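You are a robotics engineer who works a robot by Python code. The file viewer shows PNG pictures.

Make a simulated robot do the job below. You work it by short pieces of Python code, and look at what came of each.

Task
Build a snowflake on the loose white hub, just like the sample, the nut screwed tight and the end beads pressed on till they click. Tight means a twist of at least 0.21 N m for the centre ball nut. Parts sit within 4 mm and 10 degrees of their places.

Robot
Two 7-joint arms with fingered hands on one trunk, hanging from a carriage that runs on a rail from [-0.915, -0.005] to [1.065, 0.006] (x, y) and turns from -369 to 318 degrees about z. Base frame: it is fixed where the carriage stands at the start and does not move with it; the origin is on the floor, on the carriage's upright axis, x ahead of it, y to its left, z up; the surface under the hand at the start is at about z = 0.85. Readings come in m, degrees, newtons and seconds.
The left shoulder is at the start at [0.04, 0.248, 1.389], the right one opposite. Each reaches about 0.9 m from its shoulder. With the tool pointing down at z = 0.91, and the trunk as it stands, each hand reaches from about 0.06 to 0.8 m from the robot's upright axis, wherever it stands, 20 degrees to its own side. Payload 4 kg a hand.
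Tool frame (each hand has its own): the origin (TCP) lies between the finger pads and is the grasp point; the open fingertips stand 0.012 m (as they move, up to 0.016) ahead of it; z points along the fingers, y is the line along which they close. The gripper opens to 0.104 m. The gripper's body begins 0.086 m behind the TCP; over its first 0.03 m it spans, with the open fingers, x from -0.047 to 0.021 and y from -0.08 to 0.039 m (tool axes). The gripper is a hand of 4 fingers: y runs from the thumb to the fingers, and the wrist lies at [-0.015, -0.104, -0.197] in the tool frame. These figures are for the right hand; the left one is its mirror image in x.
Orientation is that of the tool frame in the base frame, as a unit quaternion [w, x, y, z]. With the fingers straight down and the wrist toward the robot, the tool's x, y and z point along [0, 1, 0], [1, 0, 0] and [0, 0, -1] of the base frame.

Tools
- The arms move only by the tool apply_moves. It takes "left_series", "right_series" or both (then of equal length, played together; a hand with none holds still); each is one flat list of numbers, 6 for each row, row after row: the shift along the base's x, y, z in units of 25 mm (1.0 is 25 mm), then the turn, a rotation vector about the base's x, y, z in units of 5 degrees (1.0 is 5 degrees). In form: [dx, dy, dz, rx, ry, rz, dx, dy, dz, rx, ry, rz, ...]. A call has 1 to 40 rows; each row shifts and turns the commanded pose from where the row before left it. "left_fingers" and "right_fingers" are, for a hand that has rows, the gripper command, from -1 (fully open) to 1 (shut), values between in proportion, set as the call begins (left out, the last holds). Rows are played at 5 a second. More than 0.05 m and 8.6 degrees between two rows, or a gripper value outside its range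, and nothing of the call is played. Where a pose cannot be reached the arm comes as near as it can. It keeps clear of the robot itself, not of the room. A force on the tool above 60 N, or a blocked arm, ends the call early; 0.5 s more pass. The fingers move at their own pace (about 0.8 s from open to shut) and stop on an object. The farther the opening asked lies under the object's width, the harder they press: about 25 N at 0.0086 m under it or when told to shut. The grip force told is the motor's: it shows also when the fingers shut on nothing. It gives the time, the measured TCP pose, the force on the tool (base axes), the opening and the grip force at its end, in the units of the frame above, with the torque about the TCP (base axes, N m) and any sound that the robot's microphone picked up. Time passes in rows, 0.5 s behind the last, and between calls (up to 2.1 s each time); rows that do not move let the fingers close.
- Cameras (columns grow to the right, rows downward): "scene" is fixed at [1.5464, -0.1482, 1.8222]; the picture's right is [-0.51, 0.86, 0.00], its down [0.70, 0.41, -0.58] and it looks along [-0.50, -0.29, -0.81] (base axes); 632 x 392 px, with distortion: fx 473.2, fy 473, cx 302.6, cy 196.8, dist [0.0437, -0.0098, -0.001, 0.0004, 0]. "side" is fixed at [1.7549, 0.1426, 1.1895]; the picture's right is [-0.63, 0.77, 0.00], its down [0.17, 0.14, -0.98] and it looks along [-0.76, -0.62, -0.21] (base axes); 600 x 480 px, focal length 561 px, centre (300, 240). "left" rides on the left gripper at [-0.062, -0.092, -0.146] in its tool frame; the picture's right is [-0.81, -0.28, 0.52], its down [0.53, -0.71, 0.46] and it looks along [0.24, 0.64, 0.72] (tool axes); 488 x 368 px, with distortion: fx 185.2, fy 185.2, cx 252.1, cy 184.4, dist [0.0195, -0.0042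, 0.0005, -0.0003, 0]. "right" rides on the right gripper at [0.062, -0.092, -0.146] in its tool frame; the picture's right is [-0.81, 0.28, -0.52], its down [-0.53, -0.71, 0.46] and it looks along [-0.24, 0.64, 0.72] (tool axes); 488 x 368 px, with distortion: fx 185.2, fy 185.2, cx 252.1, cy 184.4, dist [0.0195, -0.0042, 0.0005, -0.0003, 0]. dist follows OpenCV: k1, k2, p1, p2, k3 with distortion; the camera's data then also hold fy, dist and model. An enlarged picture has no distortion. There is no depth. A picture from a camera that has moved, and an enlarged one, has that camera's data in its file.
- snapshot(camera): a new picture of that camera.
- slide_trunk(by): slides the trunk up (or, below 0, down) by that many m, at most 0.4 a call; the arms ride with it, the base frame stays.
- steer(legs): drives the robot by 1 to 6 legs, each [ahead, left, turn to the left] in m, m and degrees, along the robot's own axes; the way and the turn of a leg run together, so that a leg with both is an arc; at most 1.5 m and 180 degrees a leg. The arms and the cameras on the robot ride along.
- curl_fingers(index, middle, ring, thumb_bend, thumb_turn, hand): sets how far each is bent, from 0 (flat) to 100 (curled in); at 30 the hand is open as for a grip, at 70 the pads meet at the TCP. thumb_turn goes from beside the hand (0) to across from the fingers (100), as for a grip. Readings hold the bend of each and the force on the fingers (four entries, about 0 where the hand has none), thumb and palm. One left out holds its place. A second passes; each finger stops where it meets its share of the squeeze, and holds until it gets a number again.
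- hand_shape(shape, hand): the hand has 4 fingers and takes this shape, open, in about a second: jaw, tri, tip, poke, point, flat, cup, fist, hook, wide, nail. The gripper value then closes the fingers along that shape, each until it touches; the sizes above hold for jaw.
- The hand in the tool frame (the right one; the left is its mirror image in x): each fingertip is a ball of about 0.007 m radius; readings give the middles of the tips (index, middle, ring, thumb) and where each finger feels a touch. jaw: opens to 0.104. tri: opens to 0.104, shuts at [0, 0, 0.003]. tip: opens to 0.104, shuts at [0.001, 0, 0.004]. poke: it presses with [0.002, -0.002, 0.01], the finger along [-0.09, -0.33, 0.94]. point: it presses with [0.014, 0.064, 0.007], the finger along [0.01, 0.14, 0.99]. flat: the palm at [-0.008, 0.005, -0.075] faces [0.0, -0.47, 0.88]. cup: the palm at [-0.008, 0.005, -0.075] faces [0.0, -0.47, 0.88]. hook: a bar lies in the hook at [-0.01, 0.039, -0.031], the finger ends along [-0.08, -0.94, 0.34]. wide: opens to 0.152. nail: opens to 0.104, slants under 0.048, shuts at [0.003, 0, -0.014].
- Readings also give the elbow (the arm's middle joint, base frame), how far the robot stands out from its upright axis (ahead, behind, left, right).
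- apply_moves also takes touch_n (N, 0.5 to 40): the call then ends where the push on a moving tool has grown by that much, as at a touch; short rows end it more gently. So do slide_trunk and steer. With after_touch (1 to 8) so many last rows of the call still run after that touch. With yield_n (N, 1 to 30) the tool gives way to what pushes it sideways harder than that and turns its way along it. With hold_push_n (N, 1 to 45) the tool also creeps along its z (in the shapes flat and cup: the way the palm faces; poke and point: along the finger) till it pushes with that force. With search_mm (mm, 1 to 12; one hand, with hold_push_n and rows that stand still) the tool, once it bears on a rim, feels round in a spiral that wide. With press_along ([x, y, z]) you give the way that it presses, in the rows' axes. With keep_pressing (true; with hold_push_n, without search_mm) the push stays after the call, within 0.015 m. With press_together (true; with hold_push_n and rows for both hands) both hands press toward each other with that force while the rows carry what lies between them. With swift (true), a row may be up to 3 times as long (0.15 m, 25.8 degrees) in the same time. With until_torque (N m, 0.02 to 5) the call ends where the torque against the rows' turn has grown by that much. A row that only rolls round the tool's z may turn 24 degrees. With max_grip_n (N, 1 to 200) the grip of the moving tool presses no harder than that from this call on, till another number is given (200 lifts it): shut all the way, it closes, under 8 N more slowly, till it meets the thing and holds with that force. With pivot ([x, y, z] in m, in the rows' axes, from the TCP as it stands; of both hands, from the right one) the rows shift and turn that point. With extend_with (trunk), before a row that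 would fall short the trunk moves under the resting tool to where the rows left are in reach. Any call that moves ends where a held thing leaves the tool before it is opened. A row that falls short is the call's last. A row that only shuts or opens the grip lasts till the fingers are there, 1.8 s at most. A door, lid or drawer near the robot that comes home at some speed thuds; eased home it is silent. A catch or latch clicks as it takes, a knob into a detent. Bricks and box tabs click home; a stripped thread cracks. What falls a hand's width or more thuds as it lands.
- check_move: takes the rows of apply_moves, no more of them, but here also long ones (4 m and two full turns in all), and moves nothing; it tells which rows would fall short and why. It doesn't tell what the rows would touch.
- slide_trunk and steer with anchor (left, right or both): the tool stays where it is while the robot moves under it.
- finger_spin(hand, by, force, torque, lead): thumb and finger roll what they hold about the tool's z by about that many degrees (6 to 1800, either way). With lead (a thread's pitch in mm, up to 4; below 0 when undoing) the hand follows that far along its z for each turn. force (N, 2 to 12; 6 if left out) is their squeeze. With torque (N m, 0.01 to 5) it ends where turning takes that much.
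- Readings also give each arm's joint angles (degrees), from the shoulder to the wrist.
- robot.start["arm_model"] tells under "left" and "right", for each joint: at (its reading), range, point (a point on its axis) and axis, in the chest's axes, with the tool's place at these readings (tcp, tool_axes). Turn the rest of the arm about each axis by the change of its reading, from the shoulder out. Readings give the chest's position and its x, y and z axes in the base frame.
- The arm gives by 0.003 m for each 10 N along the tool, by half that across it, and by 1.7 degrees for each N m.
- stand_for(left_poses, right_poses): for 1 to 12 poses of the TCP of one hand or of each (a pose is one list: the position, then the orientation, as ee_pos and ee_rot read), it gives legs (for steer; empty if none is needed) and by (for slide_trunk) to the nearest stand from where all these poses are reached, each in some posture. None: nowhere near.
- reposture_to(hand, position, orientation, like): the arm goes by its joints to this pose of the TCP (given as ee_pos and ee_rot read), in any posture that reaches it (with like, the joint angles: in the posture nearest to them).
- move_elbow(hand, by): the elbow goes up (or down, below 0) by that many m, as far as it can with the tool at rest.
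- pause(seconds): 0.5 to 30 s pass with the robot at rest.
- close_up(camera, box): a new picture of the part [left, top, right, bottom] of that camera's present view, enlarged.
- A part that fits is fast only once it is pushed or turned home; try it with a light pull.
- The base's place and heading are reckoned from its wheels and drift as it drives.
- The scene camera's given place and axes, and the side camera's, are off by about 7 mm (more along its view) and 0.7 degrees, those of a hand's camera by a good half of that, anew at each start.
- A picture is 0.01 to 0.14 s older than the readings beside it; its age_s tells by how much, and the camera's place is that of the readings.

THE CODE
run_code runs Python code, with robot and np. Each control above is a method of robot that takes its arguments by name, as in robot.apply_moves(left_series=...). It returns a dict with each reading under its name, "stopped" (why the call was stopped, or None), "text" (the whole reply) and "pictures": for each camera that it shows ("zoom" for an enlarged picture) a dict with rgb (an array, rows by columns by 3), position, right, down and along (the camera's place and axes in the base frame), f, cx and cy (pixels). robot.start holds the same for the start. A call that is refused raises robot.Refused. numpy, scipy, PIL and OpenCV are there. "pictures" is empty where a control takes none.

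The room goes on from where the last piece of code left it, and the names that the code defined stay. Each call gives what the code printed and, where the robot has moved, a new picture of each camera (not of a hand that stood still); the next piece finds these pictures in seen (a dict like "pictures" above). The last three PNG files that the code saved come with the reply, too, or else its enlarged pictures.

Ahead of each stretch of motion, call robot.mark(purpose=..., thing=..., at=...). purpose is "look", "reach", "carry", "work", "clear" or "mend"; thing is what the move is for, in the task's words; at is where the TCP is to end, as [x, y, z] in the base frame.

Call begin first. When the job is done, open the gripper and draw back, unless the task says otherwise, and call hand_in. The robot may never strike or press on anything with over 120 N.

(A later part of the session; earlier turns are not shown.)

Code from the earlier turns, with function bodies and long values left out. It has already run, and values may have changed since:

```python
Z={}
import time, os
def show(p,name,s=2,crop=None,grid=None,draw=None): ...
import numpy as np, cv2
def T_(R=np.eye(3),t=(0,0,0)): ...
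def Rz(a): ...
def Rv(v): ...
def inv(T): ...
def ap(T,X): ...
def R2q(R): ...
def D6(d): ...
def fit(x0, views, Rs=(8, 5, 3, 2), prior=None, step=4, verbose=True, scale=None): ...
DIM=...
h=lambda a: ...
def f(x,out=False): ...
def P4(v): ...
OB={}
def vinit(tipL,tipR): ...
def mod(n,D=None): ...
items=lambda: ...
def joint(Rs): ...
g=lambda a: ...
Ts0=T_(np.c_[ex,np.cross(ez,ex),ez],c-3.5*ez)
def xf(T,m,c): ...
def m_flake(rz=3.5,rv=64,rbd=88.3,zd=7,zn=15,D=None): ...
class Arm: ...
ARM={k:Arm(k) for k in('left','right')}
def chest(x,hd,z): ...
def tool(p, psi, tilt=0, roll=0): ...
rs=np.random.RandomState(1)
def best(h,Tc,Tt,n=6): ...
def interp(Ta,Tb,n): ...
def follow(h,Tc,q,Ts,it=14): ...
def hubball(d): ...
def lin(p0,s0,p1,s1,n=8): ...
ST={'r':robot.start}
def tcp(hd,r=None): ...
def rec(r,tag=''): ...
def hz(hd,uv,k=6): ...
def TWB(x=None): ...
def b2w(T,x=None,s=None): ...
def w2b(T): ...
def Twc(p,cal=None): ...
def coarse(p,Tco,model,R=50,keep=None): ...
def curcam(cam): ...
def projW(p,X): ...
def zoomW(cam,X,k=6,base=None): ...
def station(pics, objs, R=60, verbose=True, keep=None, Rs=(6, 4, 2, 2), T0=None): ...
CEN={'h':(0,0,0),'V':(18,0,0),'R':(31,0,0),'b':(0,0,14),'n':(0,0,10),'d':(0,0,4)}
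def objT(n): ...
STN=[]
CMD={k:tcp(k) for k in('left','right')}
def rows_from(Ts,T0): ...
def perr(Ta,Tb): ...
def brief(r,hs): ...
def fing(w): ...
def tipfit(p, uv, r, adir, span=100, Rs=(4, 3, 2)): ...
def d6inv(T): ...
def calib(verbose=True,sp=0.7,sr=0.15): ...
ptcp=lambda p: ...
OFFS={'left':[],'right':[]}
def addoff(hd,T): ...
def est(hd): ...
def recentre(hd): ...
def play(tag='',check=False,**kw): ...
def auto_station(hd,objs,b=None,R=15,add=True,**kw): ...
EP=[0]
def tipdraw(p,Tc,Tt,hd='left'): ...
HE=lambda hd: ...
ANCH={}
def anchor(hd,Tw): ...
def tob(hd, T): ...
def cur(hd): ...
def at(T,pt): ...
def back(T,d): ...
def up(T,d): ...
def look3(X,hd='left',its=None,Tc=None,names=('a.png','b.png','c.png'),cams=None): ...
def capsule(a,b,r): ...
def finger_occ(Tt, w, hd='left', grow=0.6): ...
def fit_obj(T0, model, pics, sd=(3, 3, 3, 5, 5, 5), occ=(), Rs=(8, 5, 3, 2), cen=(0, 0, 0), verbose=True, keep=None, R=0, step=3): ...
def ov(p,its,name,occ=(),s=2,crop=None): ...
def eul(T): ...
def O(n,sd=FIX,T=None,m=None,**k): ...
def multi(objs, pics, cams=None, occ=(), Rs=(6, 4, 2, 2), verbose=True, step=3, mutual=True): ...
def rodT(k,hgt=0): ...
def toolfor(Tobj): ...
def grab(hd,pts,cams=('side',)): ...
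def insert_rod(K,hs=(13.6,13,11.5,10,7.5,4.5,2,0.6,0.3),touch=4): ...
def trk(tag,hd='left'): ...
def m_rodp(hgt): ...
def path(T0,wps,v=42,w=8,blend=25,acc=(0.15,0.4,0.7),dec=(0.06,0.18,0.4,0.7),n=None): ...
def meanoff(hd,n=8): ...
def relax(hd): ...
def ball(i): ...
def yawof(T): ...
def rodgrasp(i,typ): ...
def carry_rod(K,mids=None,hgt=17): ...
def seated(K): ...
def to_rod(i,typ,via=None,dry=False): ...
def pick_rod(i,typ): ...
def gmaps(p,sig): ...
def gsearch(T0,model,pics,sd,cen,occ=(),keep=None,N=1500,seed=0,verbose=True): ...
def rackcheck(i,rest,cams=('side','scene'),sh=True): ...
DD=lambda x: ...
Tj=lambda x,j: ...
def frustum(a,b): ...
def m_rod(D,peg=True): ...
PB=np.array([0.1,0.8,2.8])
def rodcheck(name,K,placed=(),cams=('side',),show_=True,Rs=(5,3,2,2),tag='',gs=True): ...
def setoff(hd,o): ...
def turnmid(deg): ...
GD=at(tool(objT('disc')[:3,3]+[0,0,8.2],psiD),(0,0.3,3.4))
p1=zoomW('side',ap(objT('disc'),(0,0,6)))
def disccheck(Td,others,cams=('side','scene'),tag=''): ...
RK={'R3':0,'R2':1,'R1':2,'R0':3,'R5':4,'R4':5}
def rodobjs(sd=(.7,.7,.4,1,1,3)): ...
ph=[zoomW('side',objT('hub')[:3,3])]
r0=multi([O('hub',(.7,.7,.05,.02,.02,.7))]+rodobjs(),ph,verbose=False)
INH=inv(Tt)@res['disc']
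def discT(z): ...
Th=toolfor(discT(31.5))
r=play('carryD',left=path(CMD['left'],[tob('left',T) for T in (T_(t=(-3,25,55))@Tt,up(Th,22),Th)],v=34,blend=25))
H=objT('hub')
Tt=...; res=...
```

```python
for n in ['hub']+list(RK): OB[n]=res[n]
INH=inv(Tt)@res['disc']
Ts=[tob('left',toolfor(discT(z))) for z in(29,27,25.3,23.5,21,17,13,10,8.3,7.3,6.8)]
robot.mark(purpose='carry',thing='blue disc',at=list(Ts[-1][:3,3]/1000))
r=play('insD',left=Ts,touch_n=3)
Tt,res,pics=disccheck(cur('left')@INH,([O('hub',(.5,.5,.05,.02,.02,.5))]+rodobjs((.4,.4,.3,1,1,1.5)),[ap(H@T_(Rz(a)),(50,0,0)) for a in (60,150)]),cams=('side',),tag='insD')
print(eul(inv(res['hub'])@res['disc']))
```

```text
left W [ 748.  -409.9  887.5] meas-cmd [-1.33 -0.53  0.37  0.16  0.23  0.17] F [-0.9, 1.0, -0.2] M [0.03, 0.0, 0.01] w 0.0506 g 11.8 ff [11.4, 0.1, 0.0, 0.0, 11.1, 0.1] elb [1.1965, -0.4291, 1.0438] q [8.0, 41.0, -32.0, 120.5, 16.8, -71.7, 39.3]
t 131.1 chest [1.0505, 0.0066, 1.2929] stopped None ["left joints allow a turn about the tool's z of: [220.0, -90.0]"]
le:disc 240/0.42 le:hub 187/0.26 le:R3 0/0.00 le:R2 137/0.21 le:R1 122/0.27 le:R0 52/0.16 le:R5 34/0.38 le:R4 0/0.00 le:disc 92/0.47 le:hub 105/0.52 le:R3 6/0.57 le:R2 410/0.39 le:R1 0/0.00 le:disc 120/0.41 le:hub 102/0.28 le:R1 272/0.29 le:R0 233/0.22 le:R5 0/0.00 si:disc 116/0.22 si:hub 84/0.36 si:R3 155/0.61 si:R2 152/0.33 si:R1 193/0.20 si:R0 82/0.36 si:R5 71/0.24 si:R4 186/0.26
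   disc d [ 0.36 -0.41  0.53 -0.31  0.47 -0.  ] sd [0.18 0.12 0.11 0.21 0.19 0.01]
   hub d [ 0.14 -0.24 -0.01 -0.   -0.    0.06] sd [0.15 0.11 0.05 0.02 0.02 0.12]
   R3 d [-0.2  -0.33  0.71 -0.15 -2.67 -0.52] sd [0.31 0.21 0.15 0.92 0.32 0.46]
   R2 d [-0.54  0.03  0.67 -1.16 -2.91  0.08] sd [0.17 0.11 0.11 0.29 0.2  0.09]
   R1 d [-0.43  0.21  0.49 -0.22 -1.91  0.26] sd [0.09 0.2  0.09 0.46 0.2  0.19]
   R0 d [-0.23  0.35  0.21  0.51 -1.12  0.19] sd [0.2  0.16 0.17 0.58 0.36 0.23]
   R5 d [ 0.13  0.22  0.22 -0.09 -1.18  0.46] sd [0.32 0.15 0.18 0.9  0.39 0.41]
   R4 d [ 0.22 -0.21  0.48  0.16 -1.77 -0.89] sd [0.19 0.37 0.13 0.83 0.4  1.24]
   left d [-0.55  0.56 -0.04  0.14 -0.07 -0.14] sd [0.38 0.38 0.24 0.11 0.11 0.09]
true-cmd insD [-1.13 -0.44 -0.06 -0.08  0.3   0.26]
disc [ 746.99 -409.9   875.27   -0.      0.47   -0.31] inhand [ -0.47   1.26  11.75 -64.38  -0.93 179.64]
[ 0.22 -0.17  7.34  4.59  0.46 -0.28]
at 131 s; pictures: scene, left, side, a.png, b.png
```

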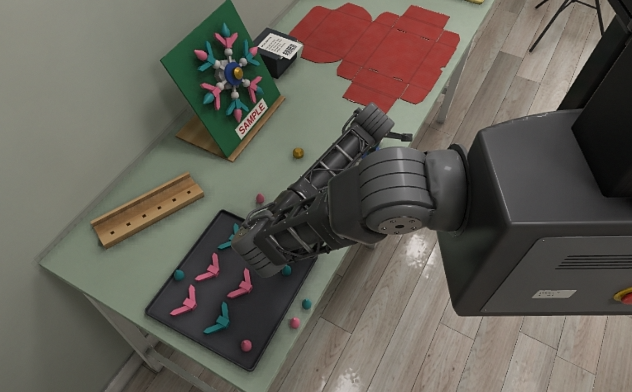

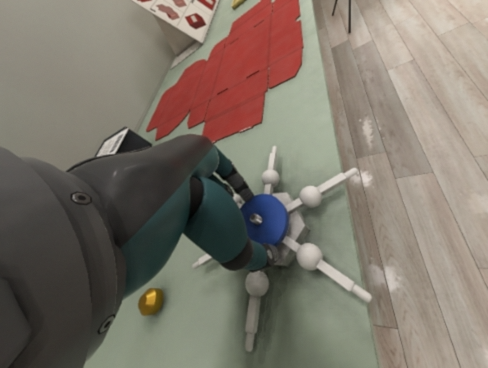

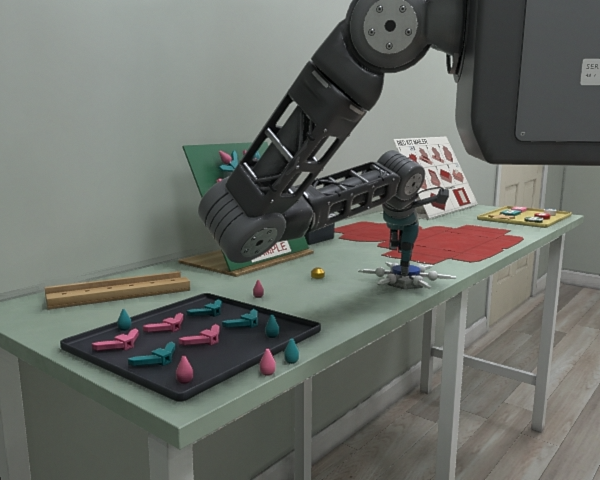

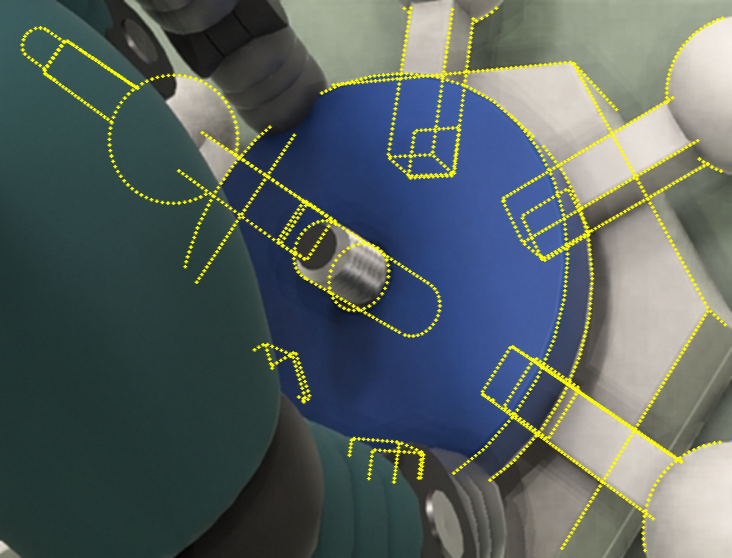

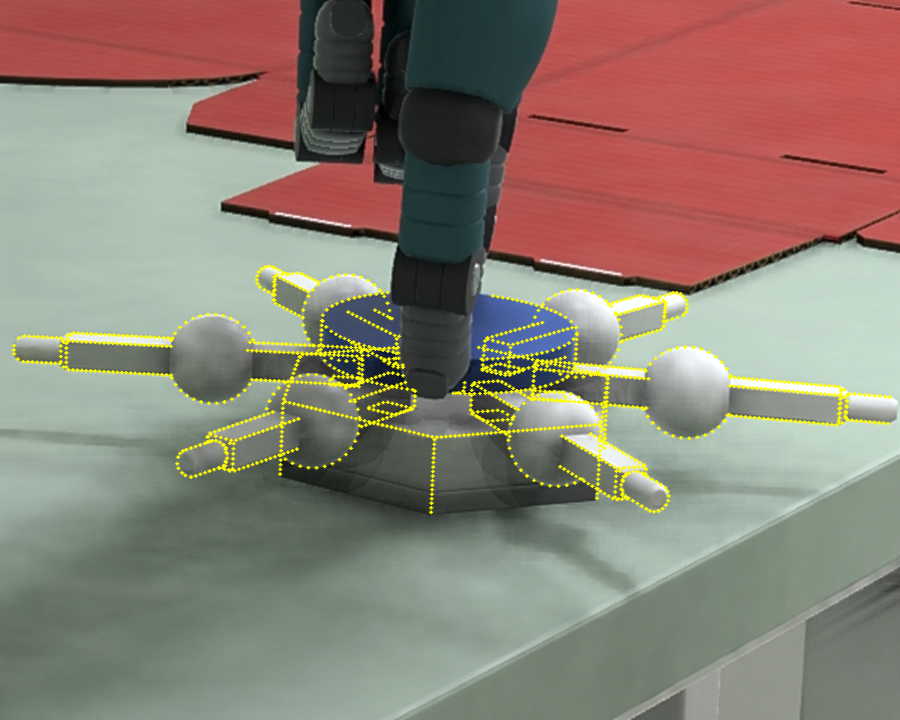

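```python
for n in ['hub','disc']+list(RK): OB[n]=res[n]
WA=DIM['wa'];WS=20.0
def vpinch(s=-1,ws=None):
    ws=ws or WS;return np.array([DIM['wx']+ws*np.cos(np.radians(WA)),s*(7.5+ws*np.sin(np.radians(WA))),0.9])
PV=np.array([0,0.5,3.5]);PBD=np.array([0,0.5,3.4])
def vtool(TV,tilt=0): return at(tool(ap(TV,vpinch()),yawof(TV)-WA-90,tilt),PV)
def armT(d,r,H=None):
    H=objT('hub') if H is None else H;return T_(Rz(d),H[:3,3])@T_(t=(r,0,3.6))
def beadpick(n,psi,tilt=45,zb=12): return at(tool(objT(n)[:3,3]+[0,0,zb],psi,tilt),PBD)
def beadplace(d,r,tilt=-45,zb=12): return at(tool(armT(d,r+zb)[:3,3],d-90,tilt),PBD)
print(beadpick('bP3',-90).round(2),beadplace(0,89).round(2))
def best(h,Tc,Tt,n=5,seeds=()):
    a=ARM[h];Tl=inv(Tc)@Tt;res=[]
    w=ap(Tl,[15*(1 if h=='left' else -1),-104,-197])
    if np.linalg.norm(w-a.P[1])>690: return None,-99
    for q0 in list(seeds)+[rs.uniform(a.rng[:,0],a.rng[:,1])*0.8 for i in range(n)]:
        q,e,m=a.ik(Tl,q0,36)
        if e<1 and ap(Tc,a.fk(q,True)[1][3])[2]>965:res.append((m,q))
    if not res:return None,-9
    m,q=max(res,key=lambda t:t[0]);return q,m
SE=[[10,40,-30,110,20,-75,30],[0,60,10,70,80,-70,-60]]
VN=['VP1','VP2','VP3','VT1','VT2','VT3'];BN=['bT1','bP1','bT2','bT3','bP2','bP3']
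t0=time.time()
for x,hd,z in [(900,-100,1330),(950,-105,1330),(950,-120,1330),(1000,-115,1330),(950,-110,1390)]:
    Tc=chest(x,hd,z);B=lambda T:int(best('left',Tc,T,0,SE)[1])
    print(x,hd,z,'Vpick',[B(vtool(objT(n),-10)) for n in VN],'Vplace',[B(vtool(armT(d,70),-10)) for d in(55,-5,-65)],'Bplace',[B(beadplace(d,95)) for d in(55,-5,-65)],'hold',[B(beadplace(d,42)) for d in(-5,-65)])
    print('    Bpick',[[B(beadpick(n,psi)) for psi in(-120,-150,-180)] for n in BN])
    B=lambda T:int(best('right',Tc,T,2,[ARM['right'].q0,[10,40,30,100,-20,-75,-30]])[1])
    print('    R nut',[B(tool([831,-576,861],psi)) for psi in(0,-30,-60,-90)],'hub',[B(tool([747,-410,900],psi)) for psi in(30,0,-30,-60,-90)])
print(time.time()-t0)
```

```text
[[   0.71    0.      0.71 1007.57]
 [   0.     -1.      0.   -580.38]
 [   0.71    0.     -0.71  864.41]
 [   0.      0.      0.      1.  ]] [[   0.71    0.     -0.71  850.19]
 [   0.     -1.     -0.   -409.22]
 [  -0.71    0.     -0.71  873.93]
 [   0.      0.      0.      1.  ]]
900 -100 1330 Vpick [-9, 12, 21, 17, 23, 15] Vplace [28, 41, 24] Bplace [21, 32, 31] hold [35, 34]
    Bpick [[48, 52, 66], [21, 28, 41], [18, 17, 24], [12, 13, 20], [12, 16, 25], [42, 41, 45]]
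    R nut [22, 29, 38, 30] hub [38, 37, 35, 27, 25]
950 -105 1330 Vpick [14, 17, 24, 21, 26, 19] Vplace [27, 42, 23] Bplace [16, 32, 31] hold [37, 34]
    Bpick [[43, 45, 58], [16, 22, 34], [18, 15, 19], [11, 11, 16], [11, 12, 20], [38, 41, 42]]
    R nut [8, 25, 28, 25] hub [29, 52, 40, 31, 27]
950 -120 1330 Vpick [19, 22, 32, 34, 32, 24] Vplace [24, 30, 43] Bplace [17, 24, 49] hold [28, 49]
    Bpick [[35, 38, 52], [15, 22, 34], [12, 11, 16], [9, 10, 16], [9, 13, 21], [38, 30, 32]]
    R nut [-99, -9, 13, 13] hub [25, 34, 37, 35, 39]
1000 -115 1330 Vpick [19, 21, 29, 27, 30, 23] Vplace [24, 40, 31] Bplace [11, 31, 37] hold [36, 38]
    Bpick [[37, 37, 43], [12, 17, 27], [17, 12, 15], [11, 9, 12], [9, 10, 15], [35, 37, 37]]
    R nut [-99, 16, 24, 21] hub [25, 41, 51, 41, 35]
950 -110 1390 Vpick [17, 20, 28, 25, 30, 22] Vplace [30, 47, 25] Bplace [16, 40, 32] hold [37, 34]
    Bpick [[50, 49, 66], [26, 32, 44], [27, 24, 20], [22, 22, 27], [21, 23, 30], [43, 47, 49]]
    R nut [-99, 11, 24, 18] hub [32, 37, 41, 43, 34]
15.783567428588867
at 131 s; pictures: none, as the robot has not moved
```

```python
c0=CMD['left']
robot.mark(purpose='clear',thing='blue disc',at=list(up(c0,65)[:3,3]/1000))
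r=play('relD',left=[c0,c0]+path(c0,[up(c0,65)],v=25),left_fingers=fing(68))
robot.mark(purpose='reach',thing='centre ball nut',at=[0.38,-0.27,1.15])
hd0=np.degrees(np.arctan2(r['chest axes'][0][1],r['chest axes'][0][0]));print(hd0)
d=Rz(108)@np.array([-0.110,-0.0006,0])
r=rec(robot.steer(legs=[[0,0,float(-108-hd0)],[float(d[0]),float(d[1]),0]]),'steer2');print(r['text'])
rd={k:[tcp(k)] for k in CMD}
r=rec(robot.slide_trunk(by=0.065),'trunk2')
for k in CMD:
    CMD[k]=tcp(k);OFFS[k]=[np.zeros(6)];addoff(k,up(rd[k][0],65))
r=rec(robot.hand_shape(shape='tip',hand='right'),'shapeR')
for k in CMD: addoff(k,tcp(k))
brief(r,['left','right']);print(r['right_fingertips'])
```

```text
left W [ 749.7 -410.2  952. ] meas-cmd [ 0.27 -0.73 -0.03  0.16  0.23  0.17] F [0.3, -0.5, -0.2] M [-0.03, 0.0, 0.0] w 0.0679 g 0.0 ff [0.0, 0.1, 0.0, 0.0, 0.0, 0.0] elb [1.1833, -0.4441, 1.0514] q [12.3, 41.8, -29.0, 126.6, 22.2, -81.0, 38.7]
t 134.2 chest [1.0506, 0.0066, 1.2929] stopped None ["left joints allow a turn about the tool's z of: [220.0, -50.0]"]
-148.94879006593666
t: 137.7
left_ee_pos: [0.979, -0.5001, 0.9519]
left_ee_rot: [-0.006, 0.978, -0.209, 0.002]
left_force: [0.1, 0.6, 0.2]
left_moment: [-0.02, 0.0, -0.01]
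left_width: 0.0679
left_gripper_force: 0.1
left_shape: tip
left_bend: [43.0, 93.0, 95.0, 43.0, 100.0]
left_finger forces: [0.1, 0.0, 0.0, 0.0, 0.0, 0.0]
left_fingertips: [[-0.0001, 0.041, 0.004], [0.0095, -0.005, -0.0475], [0.0252, -0.0069, -0.0551], [-0.0002, -0.0417, 0.0027]]
left_joint angles: [12.4, 41.7, -29.0, 126.6, 22.2, -81.0, 38.7]
left_elbow: [1.3324, -0.2511, 1.0528]
right_ee_pos: [0.3538, -0.2416, 1.0827]
right_ee_rot: [0.0, 0.987, -0.16, 0.0]
right_force: [0.4, -0.6, 0.8]
right_moment: [-0.01, 0.05, 0.03]
right_width: 0.1034
right_gripper_force: 0.0
right_shape: jaw
right_bend: [30.0, 30.0, 30.0, 30.0, 97.0]
right_finger forces: [0.0, 0.1, 0.0, 0.1, 0.0, 0.0]
right_fingertips: [[0.006, 0.0573, 0.0033], [-0.0106, 0.0586, 0.0038], [-0.0278, 0.0586, -0.0001], [0.0001, -0.0591, 0.0019]]
right_joint angles: [-5.6, 145.5, -35.4, 124.8, 48.1, 4.1, 84.2]
right_elbow: [0.4864, 0.0611, 1.5473]
trunk travel left (down, up): [-0.416, 0.347]
robot x, y, heading: [0.937, 0.0089, -108.4]
stands out: [0.525, 0.094, 0.533, 0.544]
chest position: [0.941, 0.006, 1.2939]
chest axes: [[-0.3136, -0.9496, -0.0001], [0.9496, -0.3136, 0.0003], [-0.0003, 0.0, 1.0]]
left W [ 978.7 -505.4 1016.9] meas-cmd [ 0.  -0.1  0.3  0.   0.   0. ] F [-0.5, -0.3, -0.4] M [-0.04, -0.03, 0.02] w 0.0679 g 0.1 ff [0.0, 0.0, 0.0, 0.1, 0.1, 0.0] elb [1.3315, -0.2499, 1.1187] q [12.4, 41.7, -29.0, 126.6, 22.2, -81.0, 38.7]
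right W [ 353.6 -249.9 1147.1] meas-cmd [ 0.8   1.6   1.6  -0.    0.   -0.11] F [-0.1, 0.1, 0.5] M [0.02, 0.02, -0.02] w 0.103 g 0.0 ff [0.0, 0.1, 0.0, 0.1, 0.0, 0.1] elb [0.4878, 0.0634, 1.6132] q [-5.6, 145.5, -35.4, 124.8, 48.1, 4.0, 84.3]
t 140.0 chest [0.9409, 0.0059, 1.3591] stopped None []
[[0.0014, 0.0579, 0.0026], [-0.0091, -0.0023, -0.0434], [-0.0243, -0.007, -0.0505], [0.0001, -0.0591, 0.0019]]
at 140 s; pictures: scene, right, left, side
```

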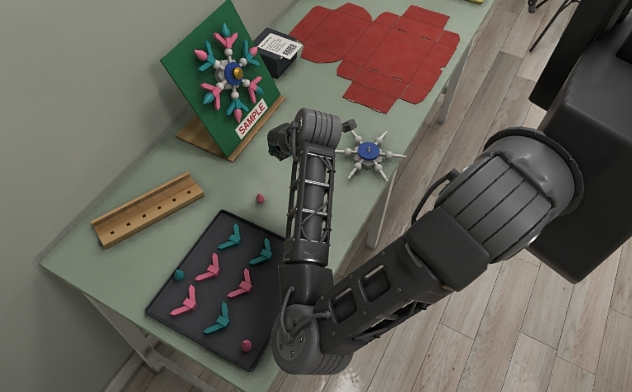

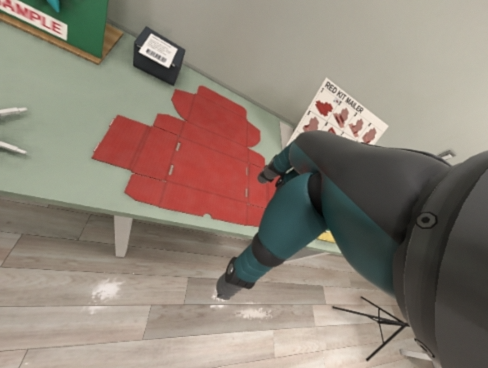

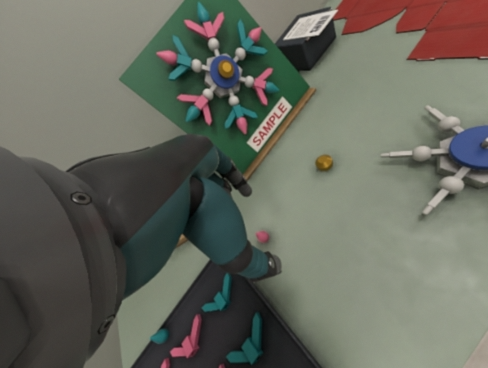

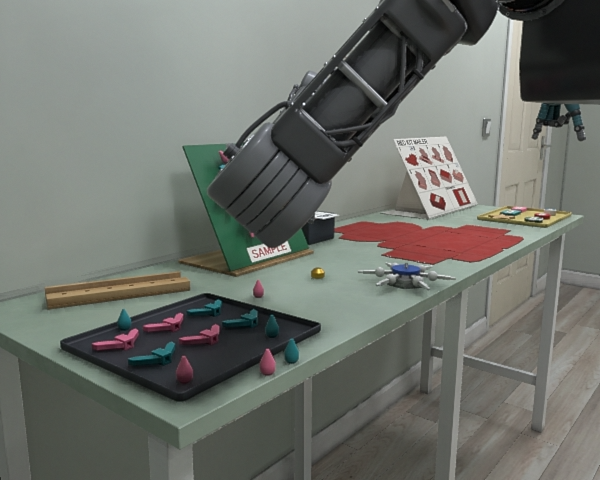

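```python
ph=[zoomW(c,objT('hub')[:3,3]) for c in('side','scene')]
r0=multi([O('hub',(.7,.7,.05,.02,.02,.7)),O('disc',(.5,.5,.5,.5,.5,.01))]+rodobjs((.7,.7,.4,1,2,3)),ph,verbose=False)
for n in ['hub','disc']+list(RK): OB[n]=r0[n]
print(eul(OB['hub']),eul(inv(OB['hub'])@OB['disc']))
for n,k in RK.items(): print(n,eul(inv(rodT(k))@OB[n]))
vs=[dict(p=Z[k],T=lambda x,k=k:inv(Twc(Z[k]))@Ts0@D6(x[:6]),m=lambda x:m_flake(*x[6:])) for k in('sS1','sS2','dS1','dS2')]
x,sd=fit([-.7,0,-.5,-1.1,.6,-.54,3.9,63.6,89.2,7.7,16],vs,(3,2));print(x)
OB['S']=Ts0@D6(x[:6]);SP=x[6:].copy();CEN['S']=(0,0,0)
_mod=mod
def mod(n,D=None): return m_flake(*SP) if n=='S' else _mod(n,D)
ANCH.clear();EP[0]=1
for k in CMD: recentre(k)
b=curcam('left');addoff('left',ptcp(b))
s=auto_station('left',['nut','bP3','VT3','VT2','VP2','R4','R3','S'],b,R=35)
b=curcam('right');addoff('right',ptcp(b))
```

```text
[ 747.14 -410.15  867.92   -4.92    0.01   -0.03] [-0.06 -0.31  7.8   4.92 -0.11 -0.06]
R3 [ 0.32  0.33  0.81 -0.15  3.12 -0.92]
R2 [ 0.14 -0.21  0.62 -0.28  2.77  0.09]
R1 [ 0.29 -0.09  0.66 -0.11  2.94  1.11]
R0 [ 0.16 -0.25  0.76 -0.08  2.99  1.51]
R5 [ 0.35 -0.01  0.61 -0.04  2.95 -0.02]
R4 [ 0.17 -0.2   0.66 -0.02  2.99 -0.97]
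fit n,med: [(1393, 0.33), (1468, 0.36), (1827, 0.37), (1913, 0.38)]
[-0.7282 -0.0305 -0.5064 -1.0979  0.5925 -0.5405  3.9286 63.6243 89.1672  7.7054 15.9904]
nut [0. 3.] 3.19; bP3 [-2.  3.] 3.09; VT3 [-2.  2.] 3.93; VT2 [-4.  5.] 3.65; VP2 [-3.  3.] 4.02; R4 [0. 5.] 3.19; R3 [2. 6.] 3.49; S [0. 4.] 3.92; fit n,med: [(118, 0.2), (56, 0.23), (319, 0.46), (417, 0.57), (355, 0.48), (198, 0.21), (247, 0.42), (1364, 0.33)]

station [ 1.62 -0.63  0.16  0.07 -0.2  -0.09] [0.1  0.07 0.03 0.01 0.02 0.  ]
at 140 s; pictures: 366_zoom.png, 367_zoom.png, 368_zoom.png
```

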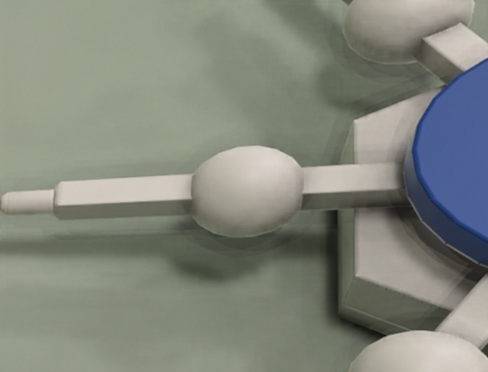

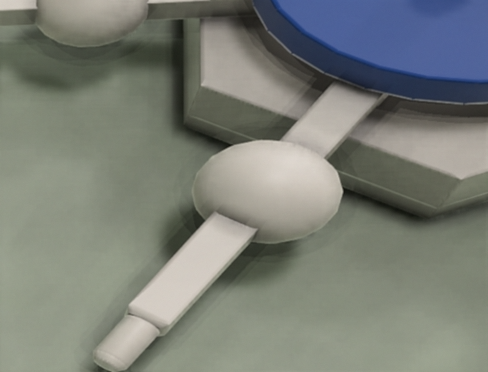

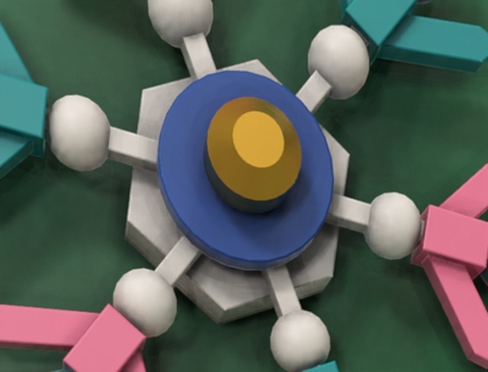

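```python
_save={n:OB[n] for n in('hub','nut')};OB['hub']=np.array([747.1256,-409.9502,867.908,-6.593]);OB['nut']=np.array([822.3961,-518.7838,849.99,0])
for ks,ns,R in((['l0'],['hub','nut'],30),(['r0'],['hub','nut'],30)):
    s=station([Z[k] for k in ks],ns,R);s['tcp']=interp(ptcp(Z[ks[0]]),Z[ks[0]]['tcp'],2)[0];s['ep']=-1;STN.append(s);print(s['x'].round(2))
s2=station([Z['r0'],Z['r0b']],['hub','nut','VT2','VT1','VP1','VP3','VT3','bT2','bP1','bT3'],10,T0=s['T']);STN[-1].update(T=s2['T'],H=s2['H']);print(s2['x'].round(2))
OB.update(_save)
calib(sp=0.7,sr=0.15)
def handcaps(hd,w):
    sx=1 if hd=='left' else -1;yi=w/2+6.5;yt=-w/2-7.2;k=w/100
    C=[((0,yi,4),(0,yi+10-7*k,-9),7.5),((0,yi+10-7*k,-9),(0,yi+18-22*k,-32),9),((0,yi+18-22*k,-32),(0,33,-72),10),
       ((0,yt,3),(0,yt-8+6*k,-13),8.3),((0,yt-8+6*k,-13),(0,yt-15+18*k,-44),11),((0,yt-15+18*k,-48),(0,-32,-80),16),
       ((9,35,-30),(9,3,-27),9),((9,3,-27),(9,-4,-47),8),((24,31,-35),(24,0,-33),9),((24,0,-33),(25,-7,-55),8),((9,35,-30),(16,32,-72),10),((24,31,-35),(33,28,-74),10)]
    for x in(-5,13,30): C+=[((x,22,-80),(x,-35,-112),17)]
    C+=[((15,-50,-128),(15,-60,-140),37),((15,-70,-155),(15,-104,-197),30),((-15,-65,-140),(-64,-98,-155),9),((-64,-96,-152),(-68,-106,-163),17)]
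    return [(np.array(a,float)*[sx,1,1],np.array(b,float)*[sx,1,1],r) for a,b,r in C]
def capsW(hd,Tt,w,q=None,Tc=None):
    C=[(ap(Tt,a),ap(Tt,b),r) for a,b,r in handcaps(hd,w)]
    if q is not None:
        T,P,A=ARM[hd].fk(q,True);P=ap(Tc,P);A=A@Tc[:3,:3].T
        C+=[(P[5]-A[5]*22,P[5]+A[5]*22,40),(P[3],P[5],42),(P[3]-A[3]*22,P[3]+A[3]*22,52),(P[1],P[3],50)]
    else: C+=[(ap(Tt,(15 if hd=='left' else -15,-104,-197)),)*2+(50,)]
    return C
def cpts(C):
    t=np.linspace(0,1,12)[:,None];return np.vstack([a+(b-a)*t for a,b,r in C]),np.repeat([r for a,b,r in C],12)
def clear(C1,C2):
    (P,r),(Q,s)=cpts(C1),cpts(C2);D=np.linalg.norm(P[:,None]-Q[None],axis=2)-r[:,None]-s[None];i,j=np.unravel_index(D.argmin(),D.shape);return round(D.min(),1),int(i//12),int(j//12)
def lowest(C): P,r=cpts(C);z=P[:,2]-r;return round(z.min(),1),int(z.argmin()//12)
def chestT(r=None): r=r or ST['r'];return T_(np.array(r['chest axes']).T,np.array(r['chest position'])*1000)
Hc=objT('hub')[:3,3];Tc=chestT()
def nuttool(p,psi): return at(tool(np.asarray(p,float)+[0,0,8.7],psi),(0,0.5,3.4))
def holdtool(d,lean=20): return at(tool(armT(d,53.8)[:3,3],d-90,-lean),PB)
for psi in(-90,-105,-120,-135,-150):
    TR=nuttool(Hc+[0,0,16],psi);qR,m=best('right',Tc,TR,3,[ARM['right'].q0,[10,40,30,100,-20,-75,-30]]);CR=capsW('right',TR,30,qR,Tc);out=[]
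    for T,w in [(holdtool(-65),21)]+[(vtool(armT(d,63.6),t),11) for d in(-5,-65) for t in(0,-12)]+[(beadplace(d,89),21) for d in(-5,-65)]:
        q,_=best('left',Tc,T,0,SE);out.append(clear(capsW('left',T,w,q,Tc),CR))
    print(psi,int(m),qR.round(),out)
```

```text
hub [-2. -1.] 4.57; nut [-2. -1.] 3.83; fit n,med: [(282, 0.21), (81, 0.21)]
[ 0.87  0.82 -0.9  -0.06  0.02 -0.1 ]
hub [ -3. -10.] 4.48; nut [-2. -7.] 3.86; fit n,med: [(199, 0.1), (61, 0.25)]
[ 0.3   1.63  3.47 -0.21  0.13 -0.42]
hub [0. 0.] 4.56; nut [0. 1.] 3.88; VT2 [0. 1.] 3.56; VT1 [0. 0.] 3.59; VP1 [0. 0.] 3.83; VP3 [0. 0.] 4.03; VT3 [0. 1.] 3.54; bT2 [0. 0.] 3.23; bP1 [ 1. -1.] 3.67; bT3 [0. 0.] 4.51; fit n,med: [(200, 0.11), (62, 0.17), (95, 0.33), (84, 0.32), (84, 0.4), (89, 0.35), (96, 0.33), (26, 0.19), (22, 0.2), (26, 0.19)]
[-0.47  0.17  0.2   0.03  0.05 -0.05]
L [-4.5  -0.53  2.15  0.1   0.21  0.65] [0.31 0.31 0.31 0.07 0.08 0.08] 
R [ 0.36  1.06  3.13 -0.21  0.15 -0.31] [1.56 1.57 1.65 0.17 0.17 0.2 ] 
WB {'x': array([-1.2837, -4.2416, -0.4411,  0.0358,  0.0084,  0.486 ]), 's': np.float64(0.9990072227532079)} [0.1  0.41 0.06 0.06 1.71 1.88 0.17 0.38 0.38 0.06 0.75 0.75 0.17] cost 11.9
[[-0.36  0.16 -0.1   0.   -0.01  0.02]
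 [ 0.29 -0.16 -0.45 -0.03  0.02 -0.01]
 [ 0.06  0.23 -0.12 -0.02  0.21  0.01]
 [-0.57  0.18 -0.17  0.11 -0.18  0.1 ]
 [ 0.39 -0.03  0.91  0.08 -0.13 -0.04]
 [ 0.    0.    0.14 -0.11  0.05 -0.  ]
 [ 0.05 -0.04  0.05  0.04  0.01  0.02]
 [-0.05  0.04  0.07  0.02 -0.05 -0.01]]
-90 34 [ 28.  34. -65. 109.  11. -65.  51.] [(np.float64(21.5), 12, 2), (np.float64(30.1), 12, 12), (np.float64(44.0), 12, 12), (np.float64(14.7), 12, 2), (np.float64(30.5), 12, 10), (np.float64(78.4), 18, 18), (np.float64(65.4), 0, 1)]
-105 32 [  2.  10. -36. 109. -12. -73.  35.] [(np.float64(23.9), 1, 1), (np.float64(11.4), 18, 18), (np.float64(33.0), 18, 18), (np.float64(16.3), 12, 2), (np.float64(31.5), 12, 2), (np.float64(52.5), 18, 18), (np.float64(69.0), 0, 1)]
-120 32 [  6.  10. -41. 106. -19. -82.  54.] [(np.float64(16.3), 18, 18), (np.float64(5.1), 18, 18), (np.float64(7.7), 18, 18), (np.float64(21.3), 12, 2), (np.float64(35.2), 12, 2), (np.float64(39.2), 18, 18), (np.float64(74.4), 0, 1)]
-135 26 [  5.   3. -40. 102. -28. -89.  64.] [(np.float64(-13.6), 18, 18), (np.float64(-7.1), 19, 18), (np.float64(4.3), 18, 18), (np.float64(25.8), 12, 12), (np.float64(40.2), 12, 12), (np.float64(46.7), 18, 18), (np.float64(80.8), 0, 0)]
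-150 19 [  5.  -3. -38.  98. -36. -95.  74.] [(np.float64(-24.9), 18, 18), (np.float64(-12.0), 15, 18), (np.float64(5.9), 18, 19), (np.float64(30.1), 12, 12), (np.float64(44.0), 12, 12), (np.float64(34.1), 18, 19), (np.float64(78.4), 18, 18)]
at 140 s; pictures: none, as the robot has not moved
```

```python
GN=nuttool(objT('nut')[:3,3],-90);pre=up(GN,35)
Ts=path(CMD['right'],[w2b(T_(t=(-40,30,70))@pre),w2b(pre)],blend=30);play(right=Ts,check=True)
qR,m=best('right',Tc,GN,3,[ARM['right'].q0,[10,40,30,100,-20,-75,-30]])
print(clear(capsW('left',cur('left'),68,ST['r']['left_joint angles'],Tc),capsW('right',pre,40,qR,Tc)))
o=follow('right',Tc,ST['r']['right_joint angles'],Ts);print([(ap(Tc,ARM['right'].fk(q,True)[1][3]).round().tolist(),int(m)) for q,e,m in o[::3]],o[-1][0].round())
```

```text
20 rows: right hand would fall short: row 12, 13, 14, 15, 16, 17, 18, 19 (row 12: joint 1, 2 at its end (1 is at the shoulder); short by 0.038 m and 1.0 degrees; another posture of the arm reaches the last pose; with extend_with the robot looks for a place from which the rows are in reach)
right fingertips at the last pose, as now bent (base frame): [[0.832, -0.628, 0.895], [0.823, -0.567, 0.941], [0.807, -0.563, 0.948], [0.832, -0.511, 0.896]]
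(np.float64(57.5), 12, 18)
[([485.0, 62.0, 1610.0], 2), ([429.0, 77.0, 1548.0], 14), ([388.0, 6.0, 1468.0], 15), ([434.0, -123.0, 1463.0], 4), ([458.0, -159.0, 1455.0], 0), ([459.0, -160.0, 1456.0], 0), ([459.0, -160.0, 1456.0], 0)] [-66. 147.  47.  98.  34. -43. 112.]
at 140 s; pictures: scene, side
```

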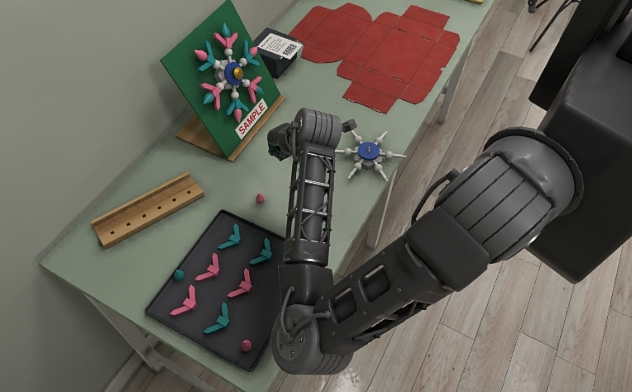

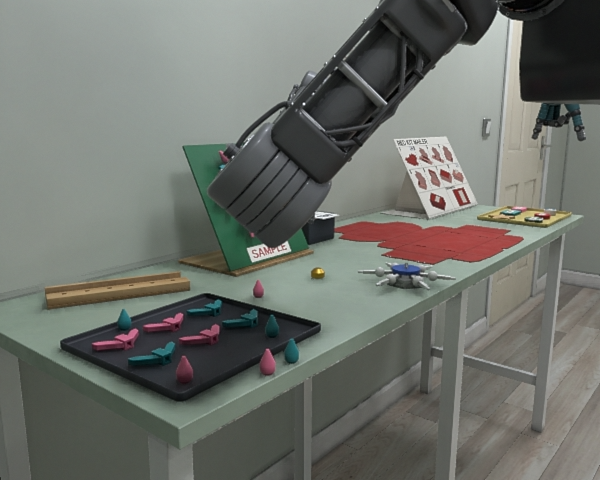

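```python
Tm=w2b(tool([670,-465,1010],-92))
q,e,m=ARM['right'].ik(inv(Tc)@Tm,[25,35,-50,110,10,-70,50]);print(q.round(),e,m,ap(Tc,ARM['right'].fk(q,True)[1][3]).round())
q0=np.array(ST['r']['right_joint angles'])
print([ap(Tc,ARM['right'].fk(q0+(q-q0)*t)[:3,3]).round().tolist() for t in np.linspace(0,1,6)])
robot.mark(purpose='reach',thing='centre ball nut',at=list(Tm[:3,3]/1000))
r=rec(robot.reposture_to(hand='right',position=[float(v) for v in Tm[:3,3]/1000],orientation=R2q(Tm[:3,:3]),like=[float(v) for v in q]),'repost')
CMD['right']=Tm;OFFS['right']=[];addoff('right',tcp('right'));brief(r,['right'])
b=curcam('right');addoff('right',ptcp(b));print(perr(ptcp(b),Tm))
```

```text
[ 41.  41. -59. 112.  30. -72.  45.] 1.509333469500493e-10 31.638128763404424 [ 452.  -71. 1172.]
[[355.0, -242.0, 1147.0], [331.0, -244.0, 1098.0], [354.0, -273.0, 1034.0], [426.0, -331.0, 986.0], [537.0, -401.0, 976.0], [672.0, -458.0, 1010.0]]
right W [ 670.4 -465.7 1010.4] meas-cmd [ 0.35 -0.68  0.42 -0.08  0.01  0.19] F [0.0, -0.9, 1.1] M [0.06, -0.04, 0.03] w 0.1037 g 0.1 ff [0.0, 0.0, 0.0, 0.1, 0.0, 0.0] elb [0.4522, -0.0685, 1.1703] q [40.6, 40.4, -57.9, 112.4, 29.9, -71.7, 44.8]
t 144.3 chest [0.9397, 0.0052, 1.3597] stopped None []
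[-0.4885 -0.6612  1.6013 -0.1072  0.0616  0.3413]
at 144 s; pictures: scene, right, side
```

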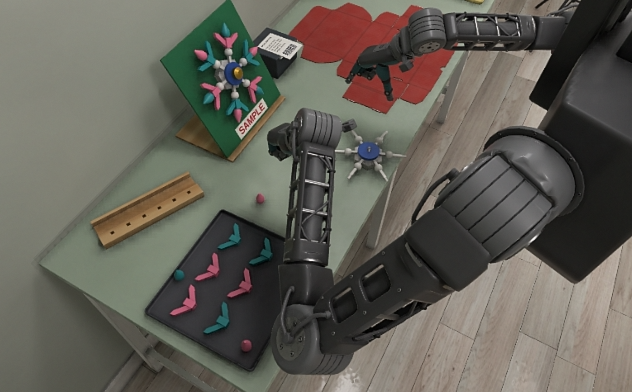

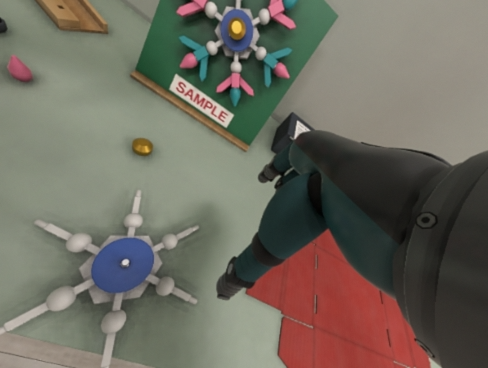

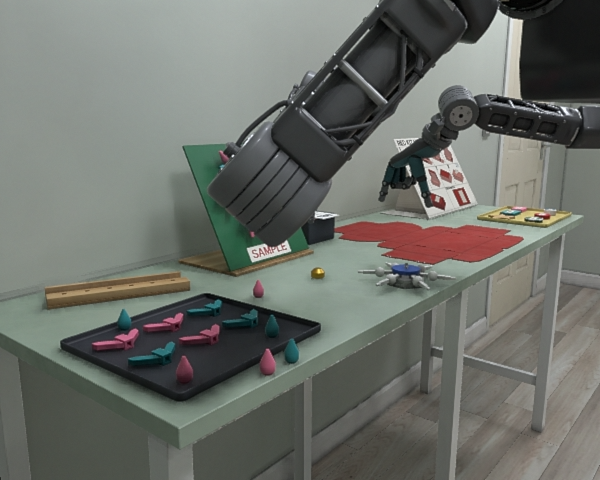

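```python
s=auto_station('right',['nut','bP3','R4','R3','R2','R5','S'],b,R=20)
calib(sp=0.7,sr=0.15)
anchor('right',s['T']@inv(HE('right')));trk('repost','right')
GN=nuttool(objT('nut')[:3,3],-90);pre=up(GN,30)
Ts=path(CMD['right'],[tob('right',T) for T in(T_(t=(-25,18,45))@pre,pre)],blend=30);play(right=Ts,check=True)
robot.mark(purpose='reach',thing='centre ball nut',at=list(pre[:3,3]/1000))
r=play('preN',right=Ts,right_fingers=fing(38));print(r['right_fingertips'])
b=curcam('right');addoff('right',ptcp(b))
s=auto_station('right',['nut','bP3','R4','R3','S','VT3'],b,R=20)
Tt=s['T']@inv(HE('right'));X=ap(Tt,(0,0,3))
Z['dF']=zoomW('side',X);Z['sF']=zoomW('scene',X);Z['rF']=zoomW('right',X,5)
Z['rF']['Twc']=s['T']
for k,n in(('rF','a.png'),('dF','b.png'),('sF','c.png')): show(Z[k],n,2,draw=tipdraw(Z[k],Twc(Z[k]),Tt,'right'))
```

```text
nut [-3. -4.] 3.41; bP3 [-7. -6.] 3.4; R4 [-3. -3.] 3.44; R5 [-3. -2.] 3.57; R3 [-4. -2.] 3.37; R2 [-5. -1.] 3.73; R4 [-3. -3.] 3.1; R5 [-3. -1.] 3.33; S [-1. -6.] 4.01; fit n,med: [(139, 0.21), (107, 0.44), (187, 0.17), (72, 0.75), (245, 0.41), (247, 0.66), (62, 0.17), (181, 0.37), (1301, 0.32)]

station [ 0.15 -0.02  0.46 -0.13  0.04 -0.03] [0.12 0.19 0.09 0.03 0.02 0.02]
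L [-4.49 -0.54  2.15  0.1   0.21  0.65] [0.3  0.3  0.31 0.07 0.08 0.08] 
R [ 0.4   1.1   3.47 -0.27  0.18 -0.32] [1.   0.97 0.97 0.13 0.12 0.15] 
WB {'x': array([-1.4294, -4.2386, -0.4339,  0.0448,  0.0099,  0.4715]), 's': np.float64(0.9990364494642464)} [0.1  0.41 0.05 0.06 1.37 1.65 0.15 0.38 0.38 0.06 0.67 0.7  0.15] cost 12.2
[[ 0.3  -0.16 -0.43 -0.03  0.03 -0.01]
 [ 0.06  0.23 -0.14 -0.02  0.21  0.01]
 [-0.57  0.17 -0.19  0.11 -0.17  0.09]
 [ 0.39 -0.03  0.89  0.08 -0.12 -0.04]
 [ 0.11 -0.06  0.16 -0.12  0.05 -0.02]
 [-0.08 -0.02  0.03  0.04  0.    0.03]
 [ 0.08  0.02 -0.01 -0.02 -0.02 -0.02]
 [-0.13  0.02  0.09  0.05 -0.04  0.02]]
true-cmd repost [-0.19 -0.69  0.93 -0.04  0.07  0.25]
10 rows: every row is in reach
right fingertips at the last pose, as now bent (base frame): [[0.833, -0.628, 0.889], [0.824, -0.567, 0.938], [0.808, -0.562, 0.946], [0.833, -0.51, 0.889]]
right W [ 832.1 -574.5  890.9] meas-cmd [ 0.61  0.45 -0.32  0.    0.2   0.03] F [0.6, -0.3, -0.2] M [-0.02, 0.05, -0.01] w 0.037 g 0.1 ff [0.0, 0.1, 0.0, 0.0, 0.1, 0.0] elb [0.6223, -0.176, 1.1293] q [43.4, 4.4, -66.9, 68.9, 15.1, -58.9, 46.3]
t 146.8 chest [0.9396, 0.0052, 1.3597] stopped None ["right joints allow a turn about the tool's z of: [50.0, -80.0]"]
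[[0.0005, 0.0256, 0.004], [-0.0084, -0.0035, -0.0471], [-0.0246, -0.0063, -0.0552], [0.0003, -0.0277, 0.0032]]
nut [-5.  3.] 2.73; bP3 [-17.  -2.] 3.16; S [ 0. -3.] 3.79; fit n,med: [(188, 0.25), (170, 0.42), (1008, 0.42)]

station [ 0.57 -0.55  1.02 -0.09  0.09 -0.01] [0.1  0.16 0.08 0.04 0.02 0.01]
at 147 s; pictures: scene, right, side, a.png, b.png, c.png
```

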